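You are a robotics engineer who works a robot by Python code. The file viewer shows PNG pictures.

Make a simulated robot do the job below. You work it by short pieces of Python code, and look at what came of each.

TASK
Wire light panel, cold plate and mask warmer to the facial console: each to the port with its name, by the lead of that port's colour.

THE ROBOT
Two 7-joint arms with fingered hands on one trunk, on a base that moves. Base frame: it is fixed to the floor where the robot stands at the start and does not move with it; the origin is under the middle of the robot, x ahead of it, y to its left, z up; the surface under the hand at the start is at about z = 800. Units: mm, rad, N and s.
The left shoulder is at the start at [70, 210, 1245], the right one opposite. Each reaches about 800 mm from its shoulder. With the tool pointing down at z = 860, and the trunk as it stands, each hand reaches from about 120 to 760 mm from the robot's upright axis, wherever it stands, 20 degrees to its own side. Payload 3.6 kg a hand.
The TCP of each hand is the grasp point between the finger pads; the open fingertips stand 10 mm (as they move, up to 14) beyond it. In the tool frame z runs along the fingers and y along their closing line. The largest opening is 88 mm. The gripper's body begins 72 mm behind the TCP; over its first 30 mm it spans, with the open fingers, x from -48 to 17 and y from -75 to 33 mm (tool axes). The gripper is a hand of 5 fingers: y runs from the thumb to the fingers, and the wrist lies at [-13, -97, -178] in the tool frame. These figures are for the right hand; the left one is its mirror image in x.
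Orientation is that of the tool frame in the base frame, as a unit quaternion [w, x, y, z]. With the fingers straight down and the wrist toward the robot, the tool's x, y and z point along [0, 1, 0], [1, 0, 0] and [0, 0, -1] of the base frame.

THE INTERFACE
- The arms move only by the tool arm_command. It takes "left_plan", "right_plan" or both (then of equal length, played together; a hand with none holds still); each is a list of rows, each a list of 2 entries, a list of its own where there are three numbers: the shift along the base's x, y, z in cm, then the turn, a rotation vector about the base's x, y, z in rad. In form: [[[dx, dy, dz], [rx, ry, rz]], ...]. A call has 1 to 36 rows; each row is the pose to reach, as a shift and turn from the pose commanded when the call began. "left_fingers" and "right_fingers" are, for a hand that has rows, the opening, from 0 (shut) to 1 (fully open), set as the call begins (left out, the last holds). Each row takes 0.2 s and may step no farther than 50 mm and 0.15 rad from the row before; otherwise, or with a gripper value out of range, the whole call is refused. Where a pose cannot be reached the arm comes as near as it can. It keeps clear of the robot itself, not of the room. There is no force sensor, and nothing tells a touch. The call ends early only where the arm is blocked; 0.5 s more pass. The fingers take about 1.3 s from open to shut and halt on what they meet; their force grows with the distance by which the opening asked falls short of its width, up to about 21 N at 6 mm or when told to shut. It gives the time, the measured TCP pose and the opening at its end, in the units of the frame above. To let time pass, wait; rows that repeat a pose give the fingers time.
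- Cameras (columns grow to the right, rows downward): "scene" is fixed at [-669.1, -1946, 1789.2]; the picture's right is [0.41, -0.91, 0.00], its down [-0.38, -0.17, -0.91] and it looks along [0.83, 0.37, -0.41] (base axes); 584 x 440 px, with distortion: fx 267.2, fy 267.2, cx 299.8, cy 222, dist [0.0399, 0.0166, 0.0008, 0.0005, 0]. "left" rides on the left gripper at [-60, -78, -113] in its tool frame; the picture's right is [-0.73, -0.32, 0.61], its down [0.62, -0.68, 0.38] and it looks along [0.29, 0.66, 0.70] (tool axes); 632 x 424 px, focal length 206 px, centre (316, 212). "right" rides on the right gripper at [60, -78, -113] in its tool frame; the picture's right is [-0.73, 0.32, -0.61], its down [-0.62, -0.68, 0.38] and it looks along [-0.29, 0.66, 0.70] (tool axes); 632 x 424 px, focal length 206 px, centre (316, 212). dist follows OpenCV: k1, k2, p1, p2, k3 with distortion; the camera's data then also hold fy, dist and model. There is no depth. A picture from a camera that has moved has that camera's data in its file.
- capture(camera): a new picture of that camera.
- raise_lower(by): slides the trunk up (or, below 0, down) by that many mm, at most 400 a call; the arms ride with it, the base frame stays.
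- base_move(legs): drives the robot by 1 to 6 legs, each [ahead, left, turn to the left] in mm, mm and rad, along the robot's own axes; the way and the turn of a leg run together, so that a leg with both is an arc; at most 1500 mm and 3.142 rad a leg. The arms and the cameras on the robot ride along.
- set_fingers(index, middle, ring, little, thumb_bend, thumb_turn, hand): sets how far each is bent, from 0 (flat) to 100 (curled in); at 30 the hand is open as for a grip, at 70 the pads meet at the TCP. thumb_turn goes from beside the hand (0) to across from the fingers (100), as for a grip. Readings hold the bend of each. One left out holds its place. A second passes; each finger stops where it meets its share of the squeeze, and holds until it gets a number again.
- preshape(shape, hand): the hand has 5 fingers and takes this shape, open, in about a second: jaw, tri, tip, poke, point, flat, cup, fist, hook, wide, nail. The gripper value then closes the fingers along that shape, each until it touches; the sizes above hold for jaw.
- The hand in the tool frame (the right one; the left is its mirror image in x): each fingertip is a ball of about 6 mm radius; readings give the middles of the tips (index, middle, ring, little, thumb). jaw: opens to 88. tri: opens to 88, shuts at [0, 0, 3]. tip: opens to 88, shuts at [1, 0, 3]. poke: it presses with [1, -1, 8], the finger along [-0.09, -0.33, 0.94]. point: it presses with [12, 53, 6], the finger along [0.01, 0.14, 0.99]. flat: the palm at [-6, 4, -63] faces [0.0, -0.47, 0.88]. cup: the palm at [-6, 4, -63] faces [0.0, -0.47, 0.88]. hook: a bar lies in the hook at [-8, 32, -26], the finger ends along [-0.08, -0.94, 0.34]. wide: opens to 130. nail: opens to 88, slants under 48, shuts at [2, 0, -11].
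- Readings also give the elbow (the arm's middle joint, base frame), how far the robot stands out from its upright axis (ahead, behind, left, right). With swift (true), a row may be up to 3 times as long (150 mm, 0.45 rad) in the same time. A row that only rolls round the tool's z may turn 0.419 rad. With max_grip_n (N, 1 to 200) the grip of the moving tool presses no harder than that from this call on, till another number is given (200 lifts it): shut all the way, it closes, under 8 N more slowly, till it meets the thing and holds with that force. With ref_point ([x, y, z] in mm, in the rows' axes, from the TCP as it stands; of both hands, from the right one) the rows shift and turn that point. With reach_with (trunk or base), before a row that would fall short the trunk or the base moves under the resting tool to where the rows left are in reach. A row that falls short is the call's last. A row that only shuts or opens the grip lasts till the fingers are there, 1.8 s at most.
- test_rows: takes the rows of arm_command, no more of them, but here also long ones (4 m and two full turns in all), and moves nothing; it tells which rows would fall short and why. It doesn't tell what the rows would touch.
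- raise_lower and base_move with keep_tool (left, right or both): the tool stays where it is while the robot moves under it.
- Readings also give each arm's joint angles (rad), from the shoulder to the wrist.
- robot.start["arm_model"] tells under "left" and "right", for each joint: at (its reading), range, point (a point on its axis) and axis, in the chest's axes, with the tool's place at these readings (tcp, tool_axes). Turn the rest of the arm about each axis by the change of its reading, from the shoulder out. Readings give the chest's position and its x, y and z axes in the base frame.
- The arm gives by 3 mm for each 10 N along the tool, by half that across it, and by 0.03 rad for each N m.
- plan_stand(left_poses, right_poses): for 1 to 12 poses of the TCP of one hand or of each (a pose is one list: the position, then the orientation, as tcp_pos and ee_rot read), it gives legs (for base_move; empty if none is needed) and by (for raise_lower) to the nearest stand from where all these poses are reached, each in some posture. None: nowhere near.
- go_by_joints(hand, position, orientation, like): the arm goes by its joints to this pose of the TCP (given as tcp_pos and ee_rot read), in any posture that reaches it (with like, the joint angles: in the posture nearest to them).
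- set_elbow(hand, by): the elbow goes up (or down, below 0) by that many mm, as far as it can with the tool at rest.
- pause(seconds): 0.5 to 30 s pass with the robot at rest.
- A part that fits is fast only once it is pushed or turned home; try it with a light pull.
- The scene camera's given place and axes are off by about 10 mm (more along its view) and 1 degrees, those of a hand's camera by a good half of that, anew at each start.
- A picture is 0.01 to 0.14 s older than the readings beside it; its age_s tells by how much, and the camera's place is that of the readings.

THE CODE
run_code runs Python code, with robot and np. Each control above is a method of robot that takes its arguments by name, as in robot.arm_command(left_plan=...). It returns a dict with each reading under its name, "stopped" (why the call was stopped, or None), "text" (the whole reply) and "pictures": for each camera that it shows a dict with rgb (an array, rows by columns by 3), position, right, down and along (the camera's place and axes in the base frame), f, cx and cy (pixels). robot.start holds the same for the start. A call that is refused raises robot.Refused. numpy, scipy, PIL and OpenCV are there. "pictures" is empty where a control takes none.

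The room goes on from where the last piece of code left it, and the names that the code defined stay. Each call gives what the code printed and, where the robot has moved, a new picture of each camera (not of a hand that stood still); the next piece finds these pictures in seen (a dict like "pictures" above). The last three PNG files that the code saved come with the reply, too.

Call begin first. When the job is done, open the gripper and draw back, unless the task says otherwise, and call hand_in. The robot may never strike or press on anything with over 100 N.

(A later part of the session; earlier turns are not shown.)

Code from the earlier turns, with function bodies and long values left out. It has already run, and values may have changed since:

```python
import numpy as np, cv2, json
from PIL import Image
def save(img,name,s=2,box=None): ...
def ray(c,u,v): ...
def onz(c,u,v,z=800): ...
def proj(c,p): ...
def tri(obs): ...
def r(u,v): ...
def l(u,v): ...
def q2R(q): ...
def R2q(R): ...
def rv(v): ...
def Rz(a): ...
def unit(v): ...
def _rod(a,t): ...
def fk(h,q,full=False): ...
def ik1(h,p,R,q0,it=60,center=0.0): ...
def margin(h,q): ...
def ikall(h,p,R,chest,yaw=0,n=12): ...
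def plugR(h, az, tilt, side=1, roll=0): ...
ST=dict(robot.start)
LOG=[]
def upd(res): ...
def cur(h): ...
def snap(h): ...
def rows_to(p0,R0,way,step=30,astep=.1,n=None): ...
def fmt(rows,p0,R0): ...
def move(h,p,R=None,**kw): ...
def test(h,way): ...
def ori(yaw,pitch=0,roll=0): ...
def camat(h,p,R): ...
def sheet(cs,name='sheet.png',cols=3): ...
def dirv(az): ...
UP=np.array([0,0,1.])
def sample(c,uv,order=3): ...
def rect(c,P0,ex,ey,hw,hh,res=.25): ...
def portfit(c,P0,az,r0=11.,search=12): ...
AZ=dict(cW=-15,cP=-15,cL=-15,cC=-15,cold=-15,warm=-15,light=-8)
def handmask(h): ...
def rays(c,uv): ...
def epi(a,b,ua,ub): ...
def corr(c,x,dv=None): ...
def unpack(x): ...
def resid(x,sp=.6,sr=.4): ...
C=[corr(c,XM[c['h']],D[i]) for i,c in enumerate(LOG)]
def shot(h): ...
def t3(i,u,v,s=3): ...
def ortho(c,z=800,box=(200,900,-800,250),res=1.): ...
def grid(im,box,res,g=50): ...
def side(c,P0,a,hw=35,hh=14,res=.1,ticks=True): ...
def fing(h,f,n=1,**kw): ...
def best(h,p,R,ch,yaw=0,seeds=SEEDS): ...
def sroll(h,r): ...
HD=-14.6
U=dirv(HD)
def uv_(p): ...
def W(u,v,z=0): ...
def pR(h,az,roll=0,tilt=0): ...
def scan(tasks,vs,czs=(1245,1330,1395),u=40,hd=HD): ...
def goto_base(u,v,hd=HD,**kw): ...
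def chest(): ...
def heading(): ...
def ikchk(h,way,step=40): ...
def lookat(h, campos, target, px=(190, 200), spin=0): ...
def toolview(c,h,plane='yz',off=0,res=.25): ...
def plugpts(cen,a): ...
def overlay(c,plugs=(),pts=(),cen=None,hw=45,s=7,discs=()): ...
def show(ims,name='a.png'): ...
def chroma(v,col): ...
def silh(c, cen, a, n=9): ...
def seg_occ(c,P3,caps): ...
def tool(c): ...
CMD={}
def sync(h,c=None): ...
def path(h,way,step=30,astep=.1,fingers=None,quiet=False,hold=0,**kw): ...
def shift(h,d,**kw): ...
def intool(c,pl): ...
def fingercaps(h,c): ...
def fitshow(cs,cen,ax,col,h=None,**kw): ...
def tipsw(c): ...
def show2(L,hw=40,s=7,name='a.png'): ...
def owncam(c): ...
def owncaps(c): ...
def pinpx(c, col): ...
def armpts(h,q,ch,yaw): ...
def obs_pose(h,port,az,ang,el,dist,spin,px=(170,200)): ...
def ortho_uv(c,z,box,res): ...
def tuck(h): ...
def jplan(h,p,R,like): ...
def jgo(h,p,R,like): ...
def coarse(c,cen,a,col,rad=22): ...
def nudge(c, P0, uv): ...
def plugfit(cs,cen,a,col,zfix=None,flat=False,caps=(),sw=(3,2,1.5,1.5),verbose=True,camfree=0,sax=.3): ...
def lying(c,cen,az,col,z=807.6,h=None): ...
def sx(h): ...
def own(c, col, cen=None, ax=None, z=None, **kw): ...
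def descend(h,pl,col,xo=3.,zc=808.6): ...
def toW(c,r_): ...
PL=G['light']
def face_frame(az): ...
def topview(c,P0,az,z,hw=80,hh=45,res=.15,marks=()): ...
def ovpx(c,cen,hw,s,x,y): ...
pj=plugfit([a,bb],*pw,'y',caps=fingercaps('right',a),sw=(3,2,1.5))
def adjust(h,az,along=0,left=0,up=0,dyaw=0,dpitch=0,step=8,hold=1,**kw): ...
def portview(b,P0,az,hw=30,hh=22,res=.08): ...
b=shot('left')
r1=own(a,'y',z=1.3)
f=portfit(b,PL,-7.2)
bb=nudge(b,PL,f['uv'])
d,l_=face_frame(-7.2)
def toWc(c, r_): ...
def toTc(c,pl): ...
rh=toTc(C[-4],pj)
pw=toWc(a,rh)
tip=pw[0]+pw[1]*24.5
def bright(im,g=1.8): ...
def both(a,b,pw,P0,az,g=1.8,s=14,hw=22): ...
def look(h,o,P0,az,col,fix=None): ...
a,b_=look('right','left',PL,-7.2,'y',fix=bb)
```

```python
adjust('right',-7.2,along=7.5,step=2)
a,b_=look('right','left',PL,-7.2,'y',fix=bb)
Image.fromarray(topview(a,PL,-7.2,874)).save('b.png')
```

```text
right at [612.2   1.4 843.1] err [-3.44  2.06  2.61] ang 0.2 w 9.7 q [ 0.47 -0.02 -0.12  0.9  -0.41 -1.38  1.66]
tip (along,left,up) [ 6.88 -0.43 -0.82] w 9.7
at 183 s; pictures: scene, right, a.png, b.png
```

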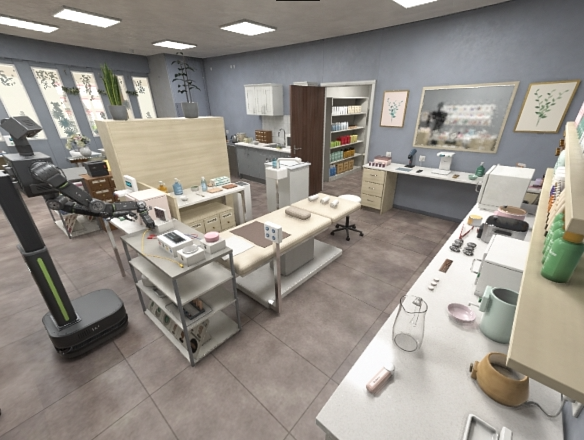

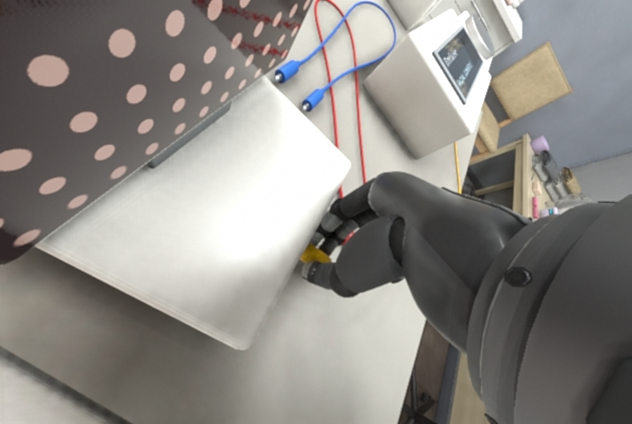

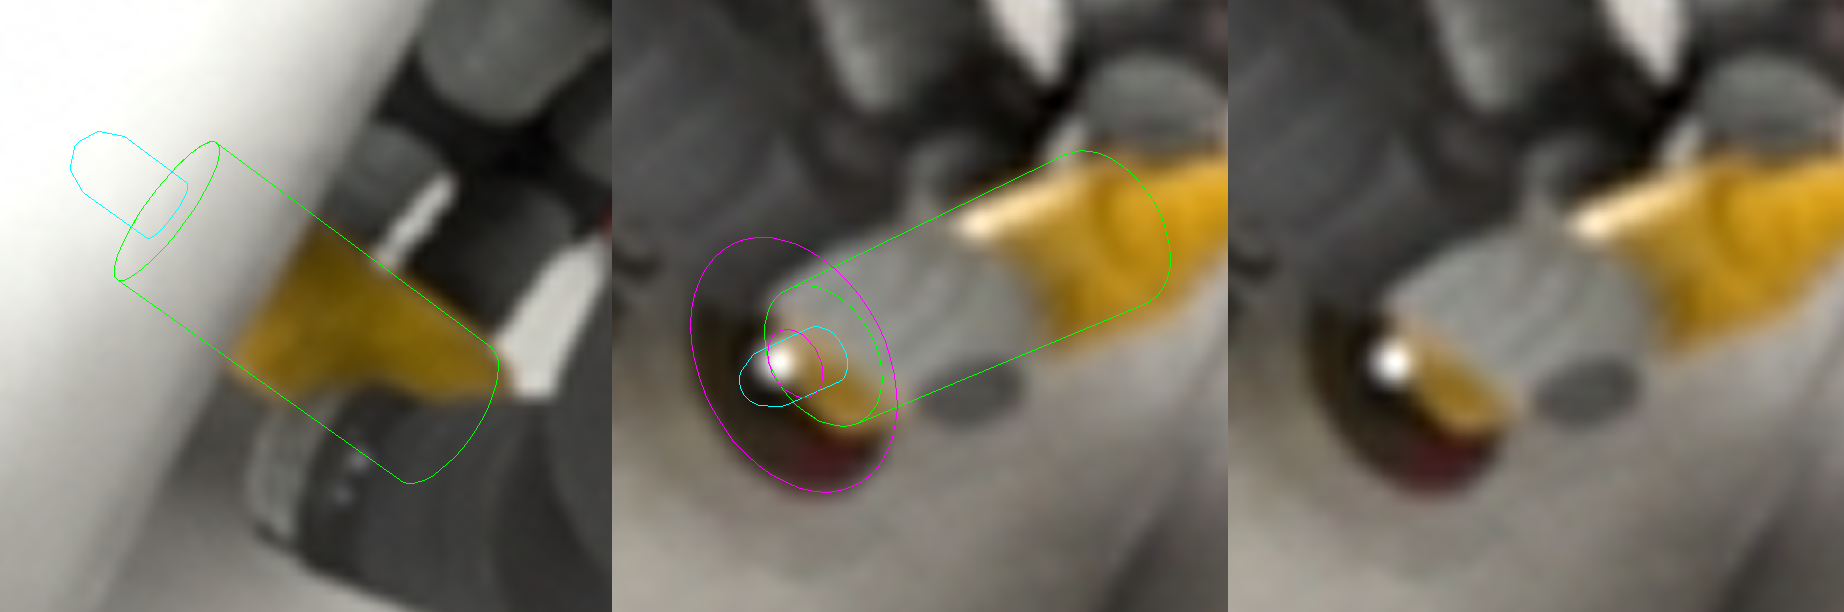

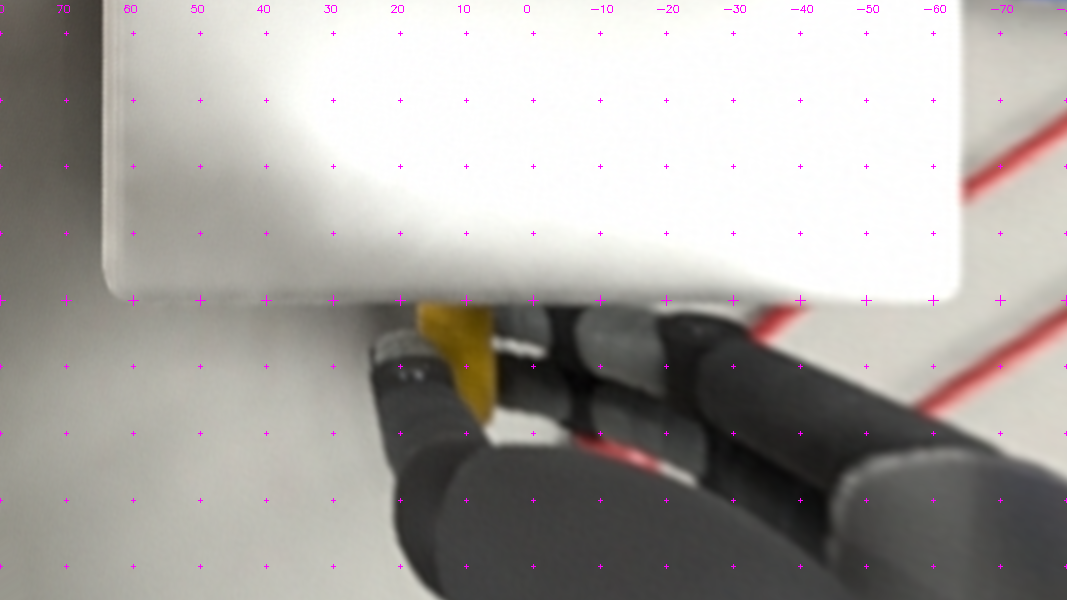

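```python
ids=[c['id'] for c in LOG if c['h']=='right'][-3:]
for i in ids:
    c=C[i];print(i,(c['position']-PL)@d,(c['position']-PL)@l_,c['position'][2],(c['tp']-PL)@d,(c['tp']-PL)@l_,c['tp'][2],np.array(c['tips'])[[0,1,4]].ravel())
print((CMD['right'][0]-PL)@d,(CMD['right'][0]-PL)@l_,CMD['right'][0][2])
Image.fromarray(np.vstack([topview(C[i],PL,-7.2,874,hh=30) for i in ids])).save('b.png')
s_=shot('scene') if False else snap('scene');C.append(None)
save(s_['rgb'],'a.png',10,(110,185,190,255))
```

```text
75 27.038135245949874 49.66590865758335 977.9468431148636 -33.517364395129725 -3.1236188011484454 842.8 [  5.5   8.3   3.3  -7.4   9.6   3.1   0.5 -11.3   2.2]
77 36.05376580207475 50.78281927639723 976.2489763373432 -25.04573434716729 -3.162145810654203 842.0 [  5.5   8.3   3.3  -7.7  10.5   3.2  -1.6 -12.2   2.2]
79 39.888214797244274 49.112076035534464 976.0510913676517 -21.227675422186543 -1.4702752348196129 843.1 [  5.5   8.3   3.3  -7.7  10.5   3.2  -2.6 -11.8   1.9]
-17.560769411210806 -3.0860944289706254 840.491581977003
at 183 s; pictures: b.png, a.png
```

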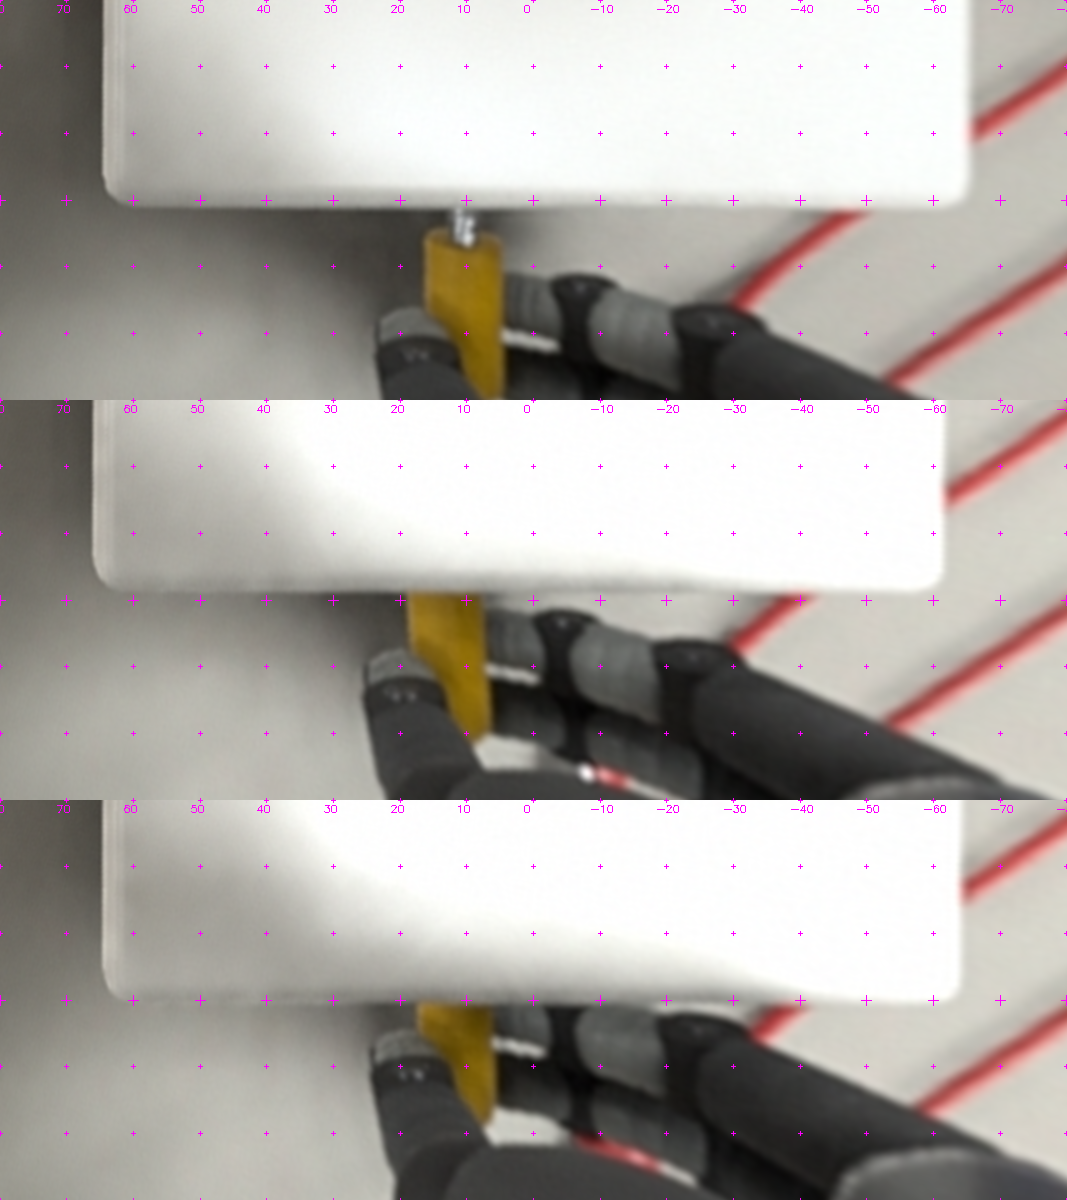

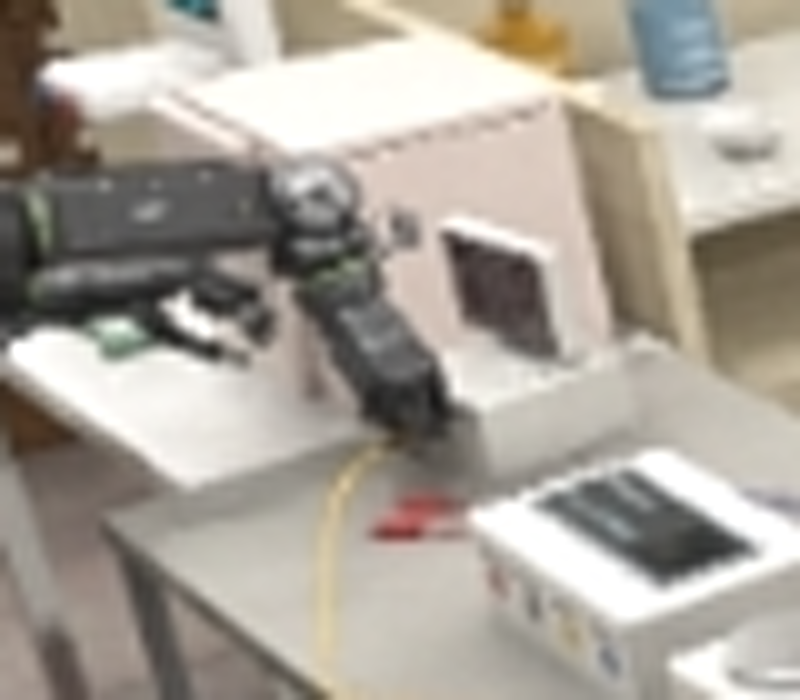

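```python
adjust('right',-7.2,up=1.5,fingers=0,max_grip_n=18,hold=2)
a,b_=look('right','left',PL,-7.2,'y',fix=bb);im0=np.array(Image.open('a.png'))
adjust('right',-7.2,along=4,step=1.5)
a2,b_=look('right','left',PL,-7.2,'y',fix=bb);im1=np.array(Image.open('a.png'))
print(np.array(a['tips'])[[0,1,4]].ravel(),np.array(a2['tips'])[[0,1,4]].ravel())
Image.fromarray(np.vstack([im0,im1])).save('a.png')
Image.fromarray(np.vstack([topview(c,PL,-7.2,874,hh=30) for c in (a,a2)])).save('b.png')
```

```text
right at [613.3   0.3 842.3] err [-2.34  0.96  0.31] ang 0.15 w 7.1 q [ 0.47 -0.02 -0.12  0.9  -0.41 -1.39  1.66]
tip (along,left,up) [ 6.34 -1.29  0.25] w 7.1
right at [617.1  -0.7 842.3] err [-2.5   0.46  0.31] ang 0.15 w 6.5 q [ 0.49 -0.02 -0.12  0.86 -0.41 -1.37  1.66]
tip (along,left,up) [12.22 -2.43  0.2 ] w 6.5
[  8.1   8.2   3.2  -5.6  10.    2.8  -2.  -10.8   1.9] [  9.    8.1   2.8  -3.8   8.3   2.8  -0.6 -12.    1.7]
at 186 s; pictures: scene, right, a.png, b.png
```

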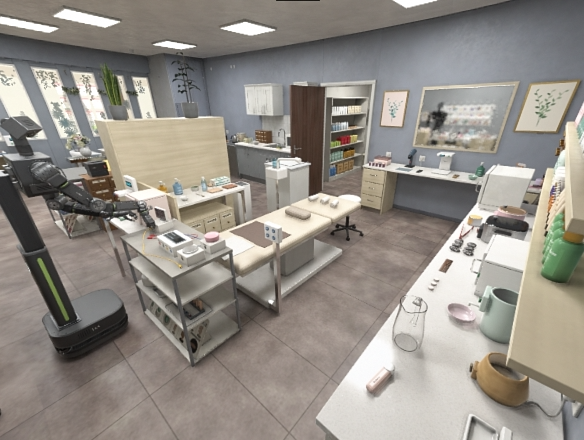

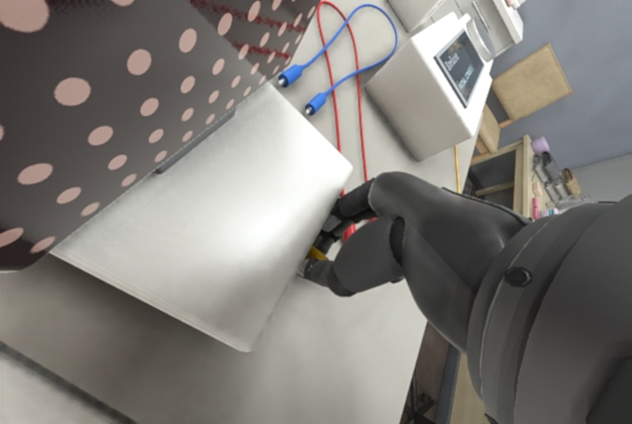

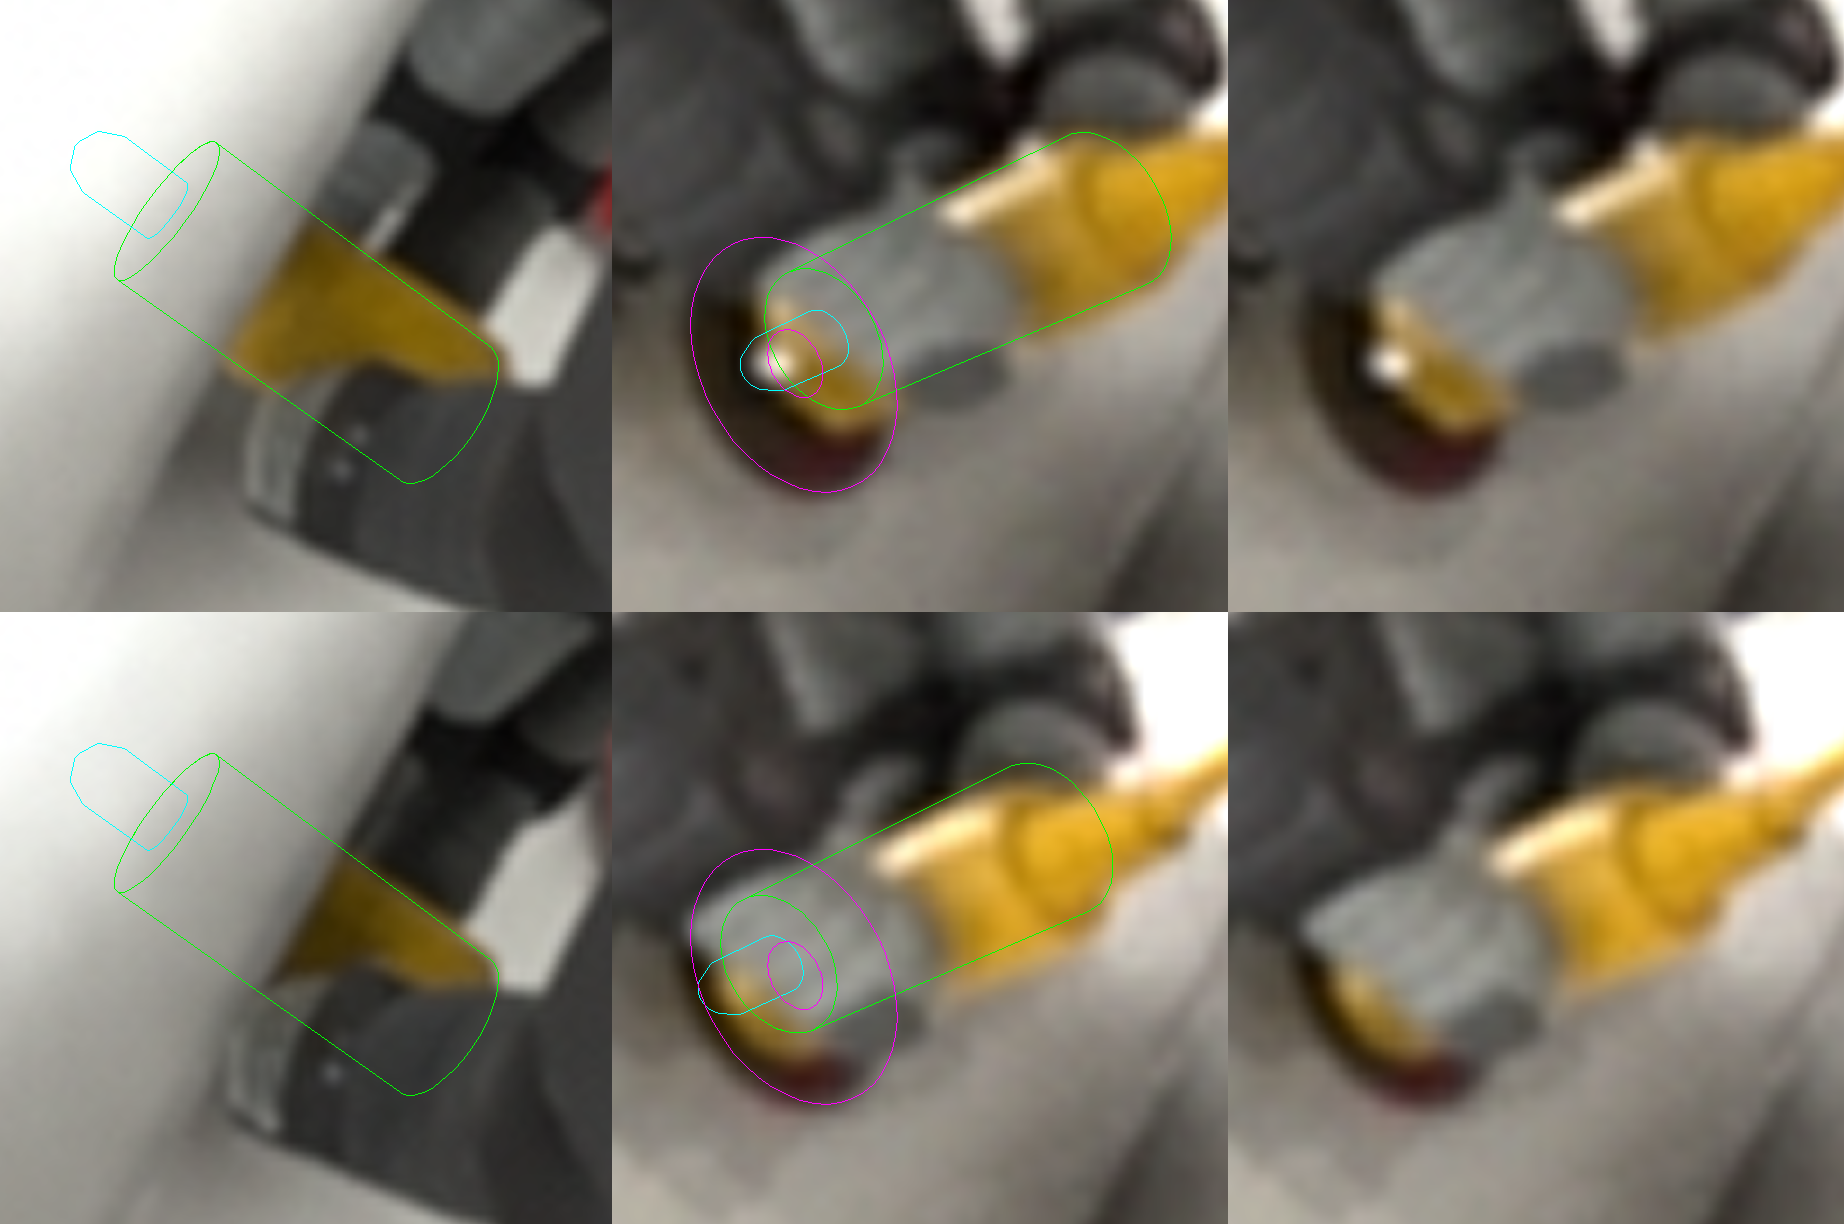

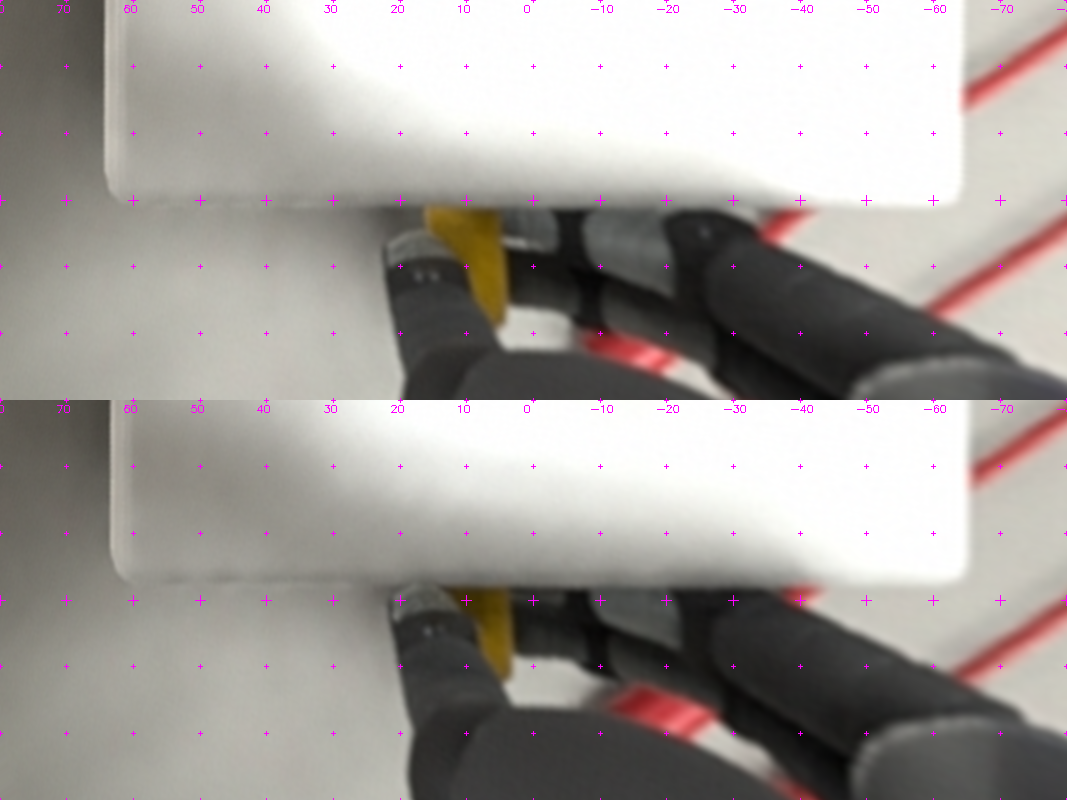

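```python
adjust('right',-7.2,along=-2,quiet=True)
fing('right',.3)
d,l_=face_frame(-7.2);p,R=CMD['right']
path('right',[(p-d*4,R),(p-d*8-R[:,2]*30,R),(p-d*60+UP*45,R)],step=12,hold=1)
a=shot('right');b=shot('left')
f=portfit(b,PL,-7.2,search=6);print(f['P']-PL,f['r'],f['rms'],f['sc'])
pw=(PL-d*15,d)
pf=plugfit([b,a],*pw,'y',camfree=1.5,sw=(5,4,3,2,1.5));print((pf[0]-PL)@d,(pf[0]-PL)@l_,(pf[0]-PL)[2])
both(a,b,pw,PL,-7.2)
Image.fromarray(topview(a,PL,-7.2,874,hh=50)).save('b.png')
```

```text
!! time_s: 189.7
left_tcp_pos: [601.6, 158.1, 897.2]
left_ee_rot: [0.33, 0.888, 0.295, 0.122]
left_width: 14.1
left_shape: tri
left_bend: [64.0, 64.0, 95.0, 96.0, 63.0, 100.0]
left_fingertips: [[-6.8, 12.4, 2.9], [7.2, 12.2, 3.3], [20.6, -6.5, -45.8], [30.7, -6.8, -52.4], [-0.1, -12.5, 1.4]]
left_joint
right at [602.1  -3.7 873.6] err [ 44.01 -10.31 -13.39] ang 0.45 w 27.9 q [ 0.4  -0.2   0.22  1.14 -0.7  -1.41  1.4 ]
[ 0.19  1.52 -0.13] 11.727674795048786 1.1320305890146498 0.7834363
plug [621.55   0.8  840.17] az -8.9 el -0.9 n 40 rms 0.36 bias 0.05 [ 0.09 -0.53 -1.16]
-11.87686767782814 -0.8915049592790355 -0.8223354094318438
at 190 s; pictures: scene, right, a.png, b.png
```

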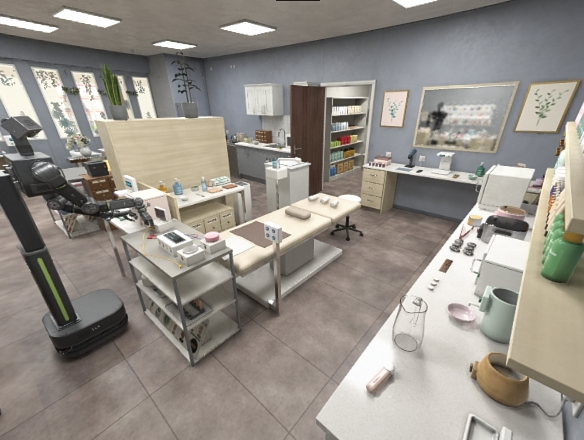

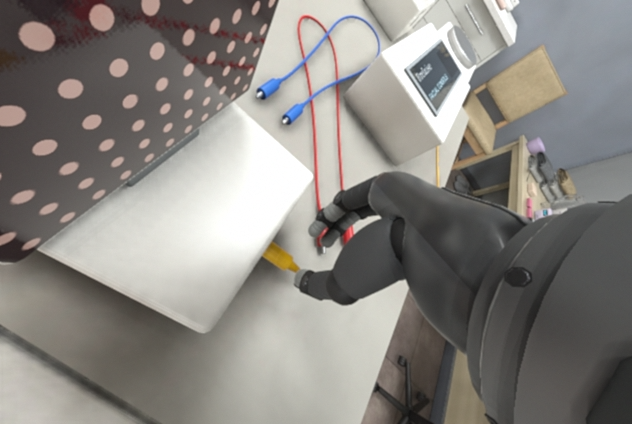

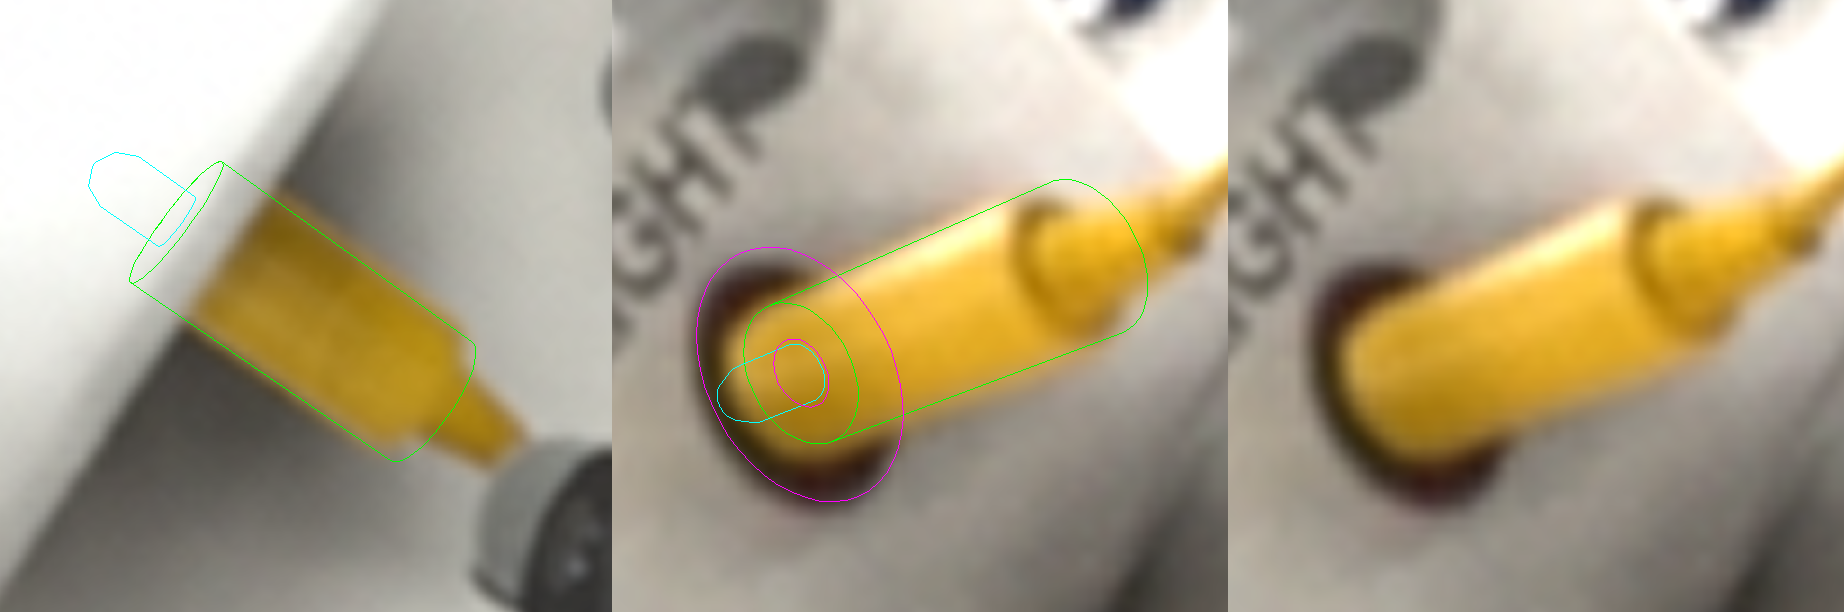

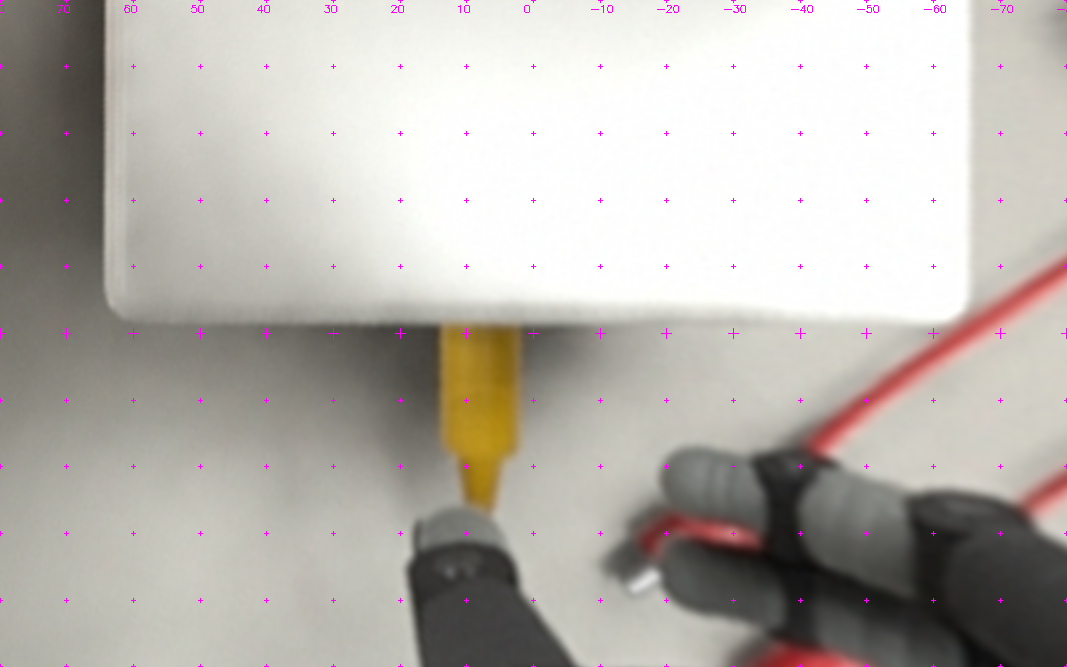

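```python
b0=b
g=PL-d*18+l_*-2.2+UP*1.2
R=pR('right',-7.2,14)
sync('right',a)
path('right',[(g-R[:,2]*25,R),(g,R)],step=10,hold=1)
fing('right',0,n=2,max_grip_n=2)
print(ST['right_width']);b1=shot('left')
adjust('right',-7.2,along=-5,step=1.5)
b2=shot('left');print(ST['right_width'])
fing('right',.3)
p,R=CMD['right']
path('right',[(p-R[:,2]*25-d*5,pR('right',-7.2,20)),(p-d*30+UP*60,pR('right',10,35))],step=12,hold=1)
b3=shot('left')
show([overlay(dict(b0,rgb=bright(c['rgb'])),[],cen=PL-d*14,hw=22,s=10) for c in (b0,b1,b2,b3)])
```

```text
right at [614.9   0.4 842.3] err [-0.41  0.13  0.11] ang 0.37 w 27.9 q [ 0.47 -0.1   0.07  0.91 -0.53 -1.34  1.54]
9.4
right at [611.5   2.2 841.7] err [ 1.15  1.3  -0.49] ang 0.37 w 9.4 q [ 0.44 -0.05 -0.03  0.94 -0.44 -1.38  1.58]
9.4
!! time_s: 197.1
left_tcp_pos: [601.5, 158.1, 897.2]
left_ee_rot: [0.33, 0.889, 0.295, 0.122]
left_width: 14.1
left_shape: tri
left_bend: [64.0, 64.0, 95.0, 96.0, 63.0, 100.0]
left_fingertips: [[-6.8, 12.4, 2.9], [7.2, 12.2, 3.3], [20.6, -6.5, -45.8], [30.7, -6.8, -52.4], [-0.1, -12.5, 1.4]]
left_joint
right at [599.4  -3.1 874.6] err [ 18.81  -7.76 -27.59] ang 17.93 w 24.7 q [ 0.43 -0.22  0.39  1.17 -0.57 -1.41  1.14]
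at 197 s; pictures: scene, right, a.png
```

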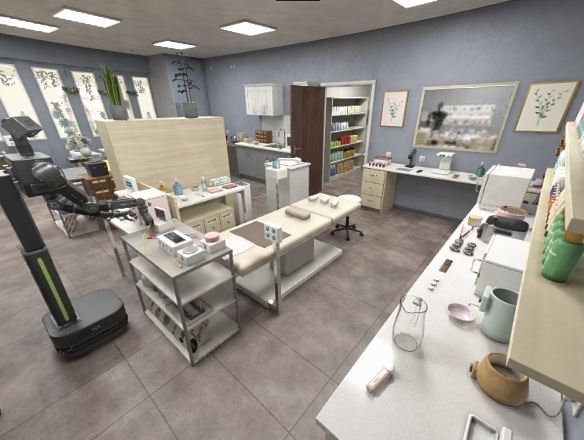

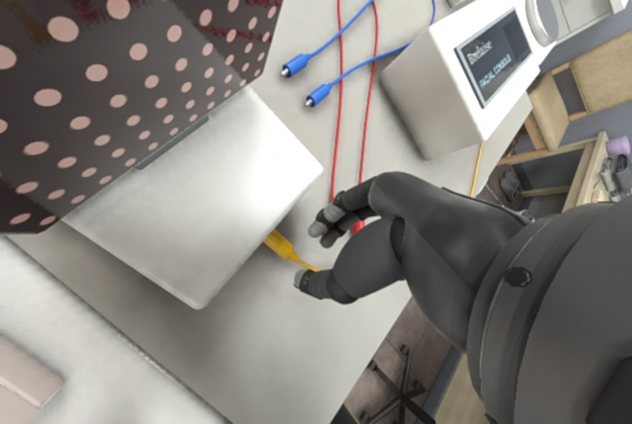

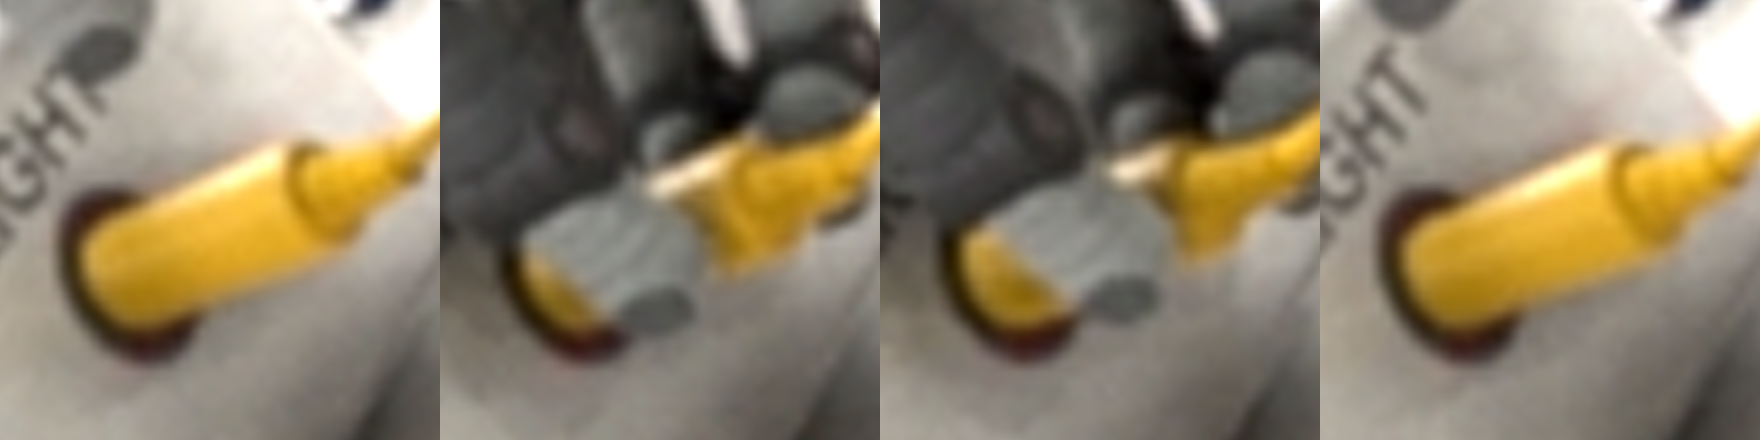

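```python
move('left',W(400,560,1010),ori(HD,25,0),step=40,astep=.14)
p,R=cur('right')
way=[(p+UP*10-U*10,pR('right',35,20)),(W(500,120,940),pR('right',75,15)),(W(420,-20,1030),ori(HD-25,15,0))]
print(ikchk('right',way));test('right',way)
path('right',way,step=35,astep=.14)
a=shot('right')
```

```text
left at [ 529.8  442.6 1008.8] err [ 1.56  1.51 -1.2 ] ang 0.22 w 14.1 q [-0.72  0.23 -0.19  2.38 -0.41 -0.61  0.52]
(np.float64(23.0), np.float64(0.22), array([-0.5 ,  0.21,  0.47,  2.29,  0.19, -1.  ,  0.26]))
right hand would fall short: row 2, 3 (row 2: the arm would meet the robot's body; short by 35.0 mm and 0.262 rad; another posture of the arm reaches the last pose; with reach_with the robot looks for a place from which the rows are in reach)
right fingertips at the last pose, as now bent (base frame): [[421.0, -132.0, 1031.0], [412.0, -143.0, 1030.0], [375.0, -131.0, 1073.0], [366.0, -137.0, 1078.0], [387.0, -114.0, 1021.0]]
!! time_s: 201.9
left_tcp_pos: [529.5, 442.5, 1008.8]
left_ee_rot: [0.172, 0.772, 0.597, 0.134]
left_width: 14.1
left_shape: tri
left_bend: [64.0, 64.0, 95.0, 96.0, 63.0, 100.0]
left_fingertips: [[-6.8, 12.4, 2.9], [7.2, 12.2, 3.3], [20.6, -6.5, -45.8], [30.7, -6.8, -52.4], [-0.1, -12.5, 1.4]]
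left_joi
right at [543.   -6.9 917.6] err [ 141.6   118.32 -112.4 ] ang 33.47 w 24.7 q [ 0.16 -0.18  0.33  1.67 -0.2  -1.41 -0.08]
at 202 s; pictures: scene, right, left
```

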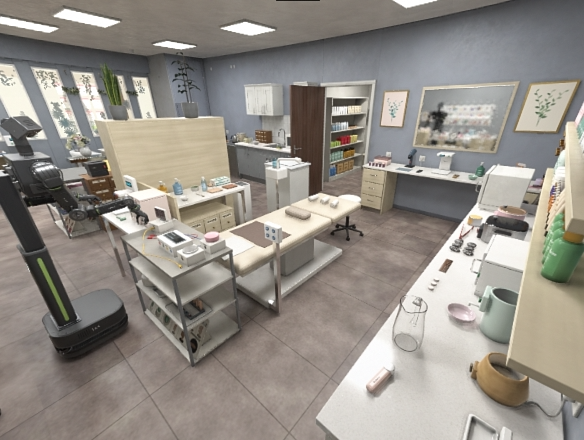

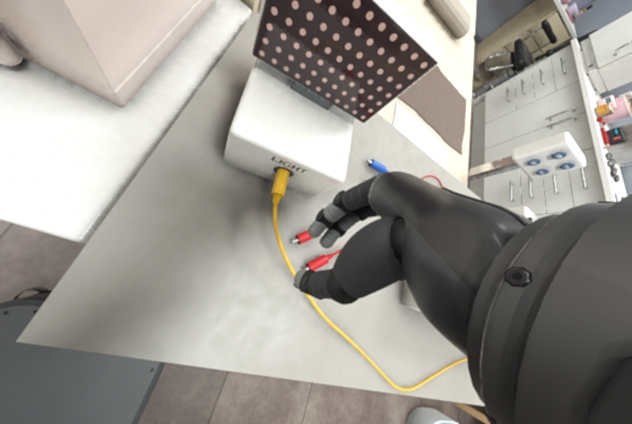

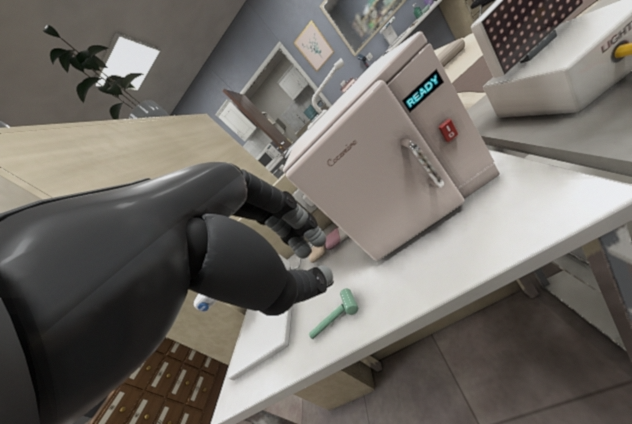

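```python
pt=W(430,80,1010);Rt=ori(HD,15,0)
q1=jplan('right',pt,Rt,[-.3,.6,-.4,2.2,0,-.8,.4])
```

```text
target q [-0.65  0.72  0.08  2.3   0.14 -0.75  0.62] err 0.0 margin 0.21
[[ 525.  130.  919.  206.  221. 1090.  501.  198. 1050.]
 [ 508.   65.  924.  166.  175. 1079.  476.  152. 1042.]
 [ 494.   22.  940.  126.  130. 1080.  450.  120. 1045.]
 [ 482.    3.  962.   87.   86. 1093.  423.  105. 1055.]
 [ 471.    8.  983.   55.   44. 1116.  395.  105. 1068.]
 [ 456.   36.  999.   30.    4. 1148.  363.  118. 1083.]
 [ 430.   80. 1010.   16.  -31. 1185.  325.  140. 1099.]]
at 202 s; pictures: none, as the robot has not moved
```

```python
jgo('right',pt,Rt,q1)
goto_base(40,-100);CMD.clear()
a=shot('right');b=shot('left')
box=(330,900,-620,330)
Image.fromarray(grid(ortho_uv(a,803,box,.7),box,.7)).save('a.png')
```

```text
right [ 429.     81.16 1010.7 ] err [-0.68  1.37  0.7 ] [-0.65  0.7   0.09  2.31  0.14 -0.75  0.6 ]
base [ 39.33 -89.89] -14.8 out [410.0, 267.0, 331.0, 487.0]
at 207 s; pictures: scene, right, left, a.png
```

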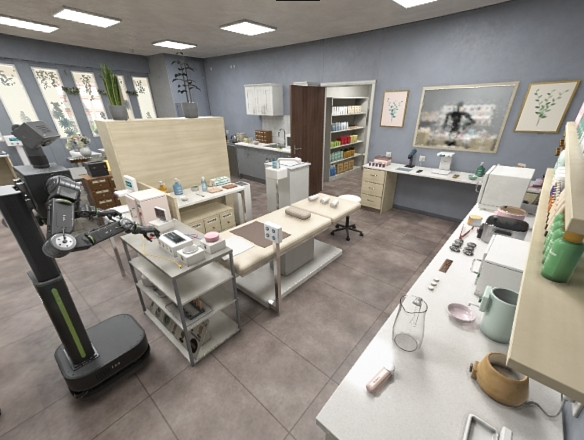

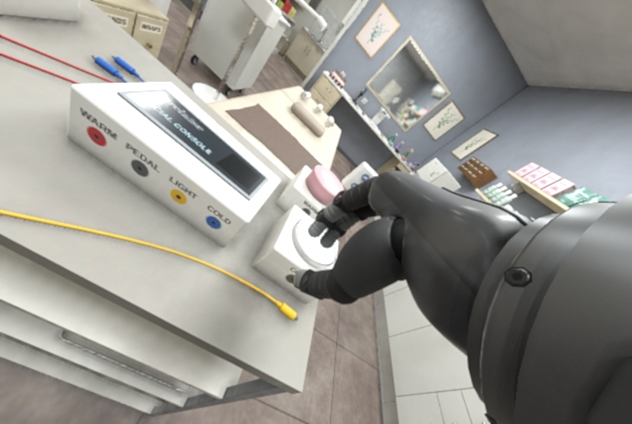

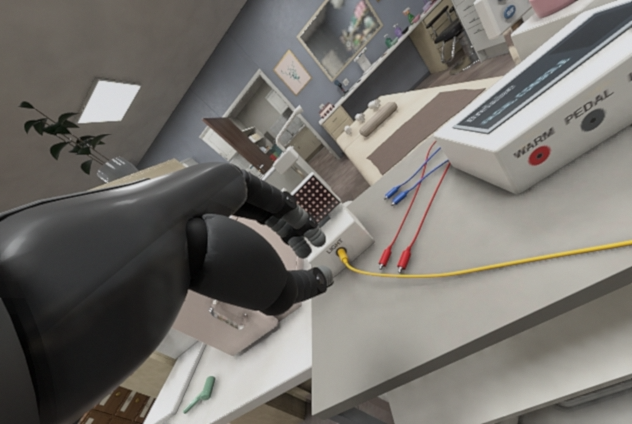

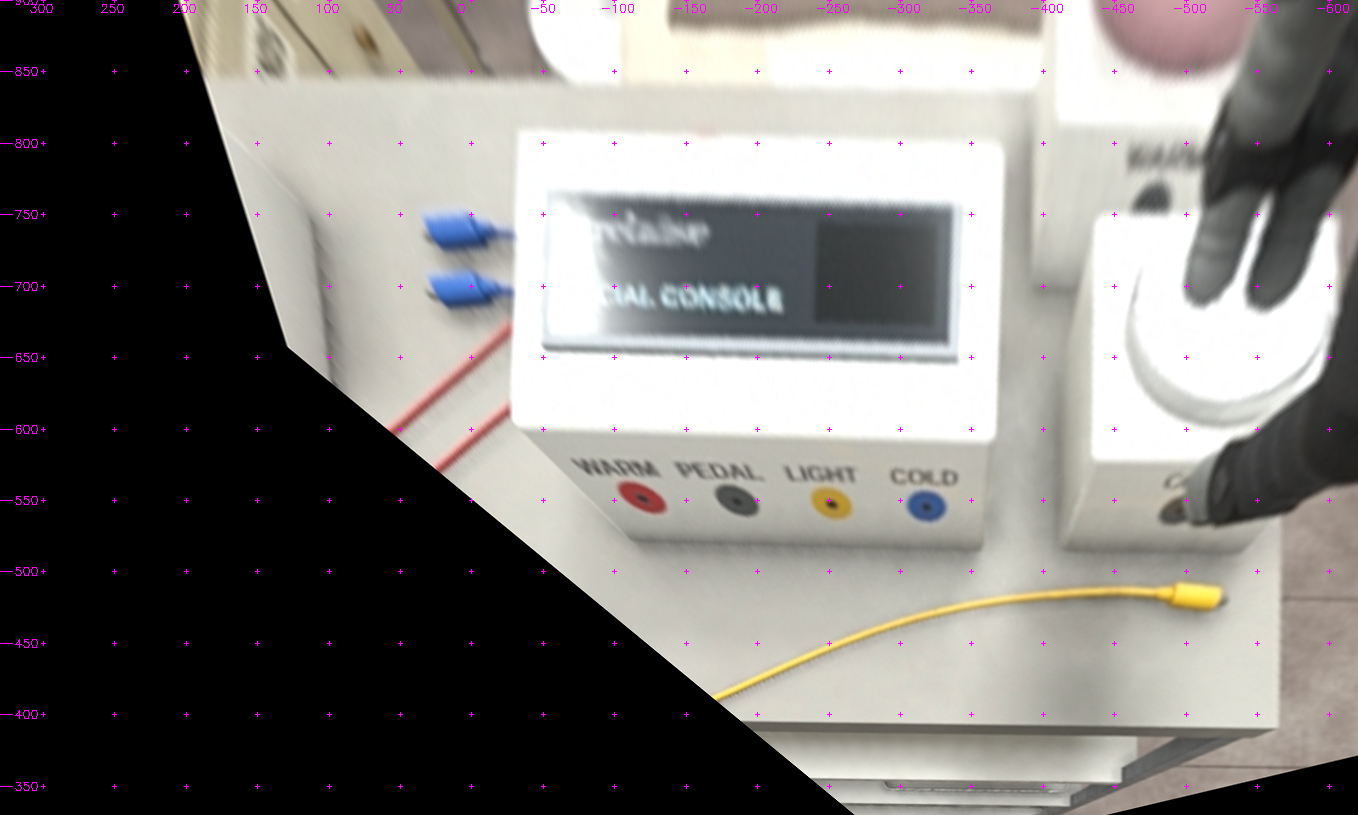

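```python
move('right',W(380,-370,1020),ori(HD,25,0),quiet=True)
goto_base(50,-660);CMD.clear()
upd(robot.set_fingers(index=62,middle=62,ring=95,little=95,thumb_bend=10,thumb_turn=40,hand='left'))
print(ST['left_fingertips'],ST['left_bend'])
pt=W(440,-500,930);Rt=pR('left',-106,0)
q1=jplan('left',pt,Rt,[.55,.7,-1.4,1.8,0,-1,1.4])
```

```text
base [  49.59 -645.03] -15.2 out [380.0, 267.0, 334.0, 430.0]
[[-4.6, 15.3, 2.6], [9.2, 14.2, 3.1], [20.2, -12.2, -45.3], [28.9, -11.2, -50.0], [-66.9, -56.1, -30.8]] [62.0, 62.0, 95.0, 95.0, 7.0, 44.0]
target q [ 0.35  0.82 -1.18  2.06  0.   -1.19  1.3 ] err 0.0 margin 0.23
[[ 389. -474. 1009.  -54. -373. 1138.  270. -532. 1078.]
 [ 410. -530. 1008.   -5. -348. 1117.  289. -567. 1088.]
 [ 419. -571. 1003.   45. -324. 1108.  301. -592. 1093.]
 [ 420. -591.  989.   95. -300. 1110.  310. -605. 1089.]
 [ 422. -585.  969.  141. -277. 1122.  321. -604. 1078.]
 [ 428. -555.  947.  180. -254. 1145.  338. -589. 1061.]
 [ 440. -500.  930.  212. -232. 1174.  361. -558. 1043.]]
at 215 s; pictures: scene, right, left
```

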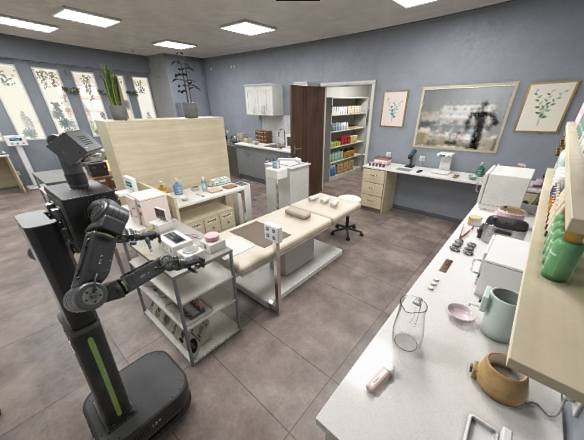

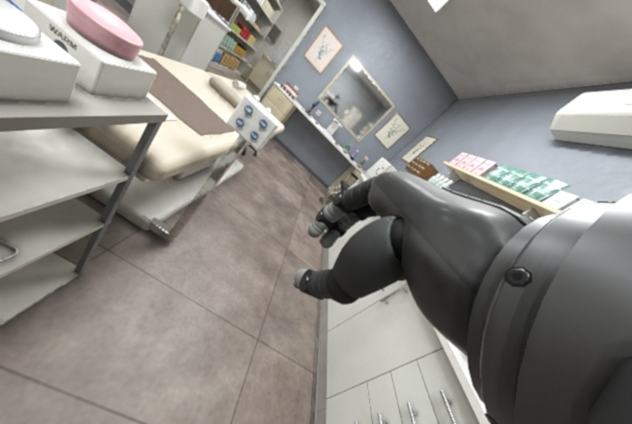

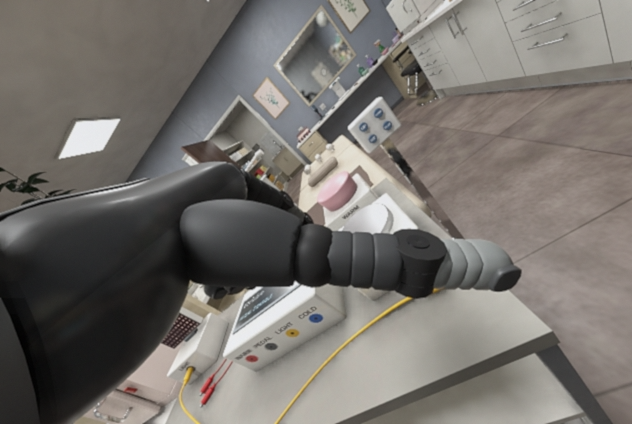

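```python
upd(robot.set_fingers(thumb_bend=15,thumb_turn=0,hand='left'));print(ST['left_fingertips'])
jgo('left',pt,Rt,q1)
p,R=lookat('right',W(470,-790,900),W(485,-505,830),spin=-30,px=(170,200))
print(uv_(p),uv_(p+R@[-13,-97,-178]),ikchk('right',[(p,R)]))
p,R=lookat('right',W(430,-810,930),W(485,-505,830),spin=-30,px=(170,200))
print(uv_(p),uv_(p+R@[-13,-97,-178]),ikchk('right',[(p,R)]))
```

```text
[[-4.6, 15.3, 2.6], [9.2, 14.2, 3.1], [20.2, -12.2, -45.3], [28.9, -11.2, -50.0], [-89.9, -34.9, -65.0]]
left [ 439.68 -499.81  929.  ] err [-0.26  0.27 -1.  ] [ 0.29  0.81 -1.11  2.06 -0.01 -1.19  1.25]
[ 566.89 -676.64  885.35] [ 523.08 -872.24  918.3 ] (np.float64(22.3), np.float64(0.03), array([ 0.71,  0.04, -1.27,  0.06, -0.1 ,  1.34,  0.8 ]))
[ 540.11 -711.03  906.93] [ 472.61 -896.76  953.93] (np.float64(0.0), np.float64(0.59), array([ 0.54,  0.48, -1.23,  0.92, -0.05,  0.83,  0.78]))
at 219 s; pictures: scene, left
```

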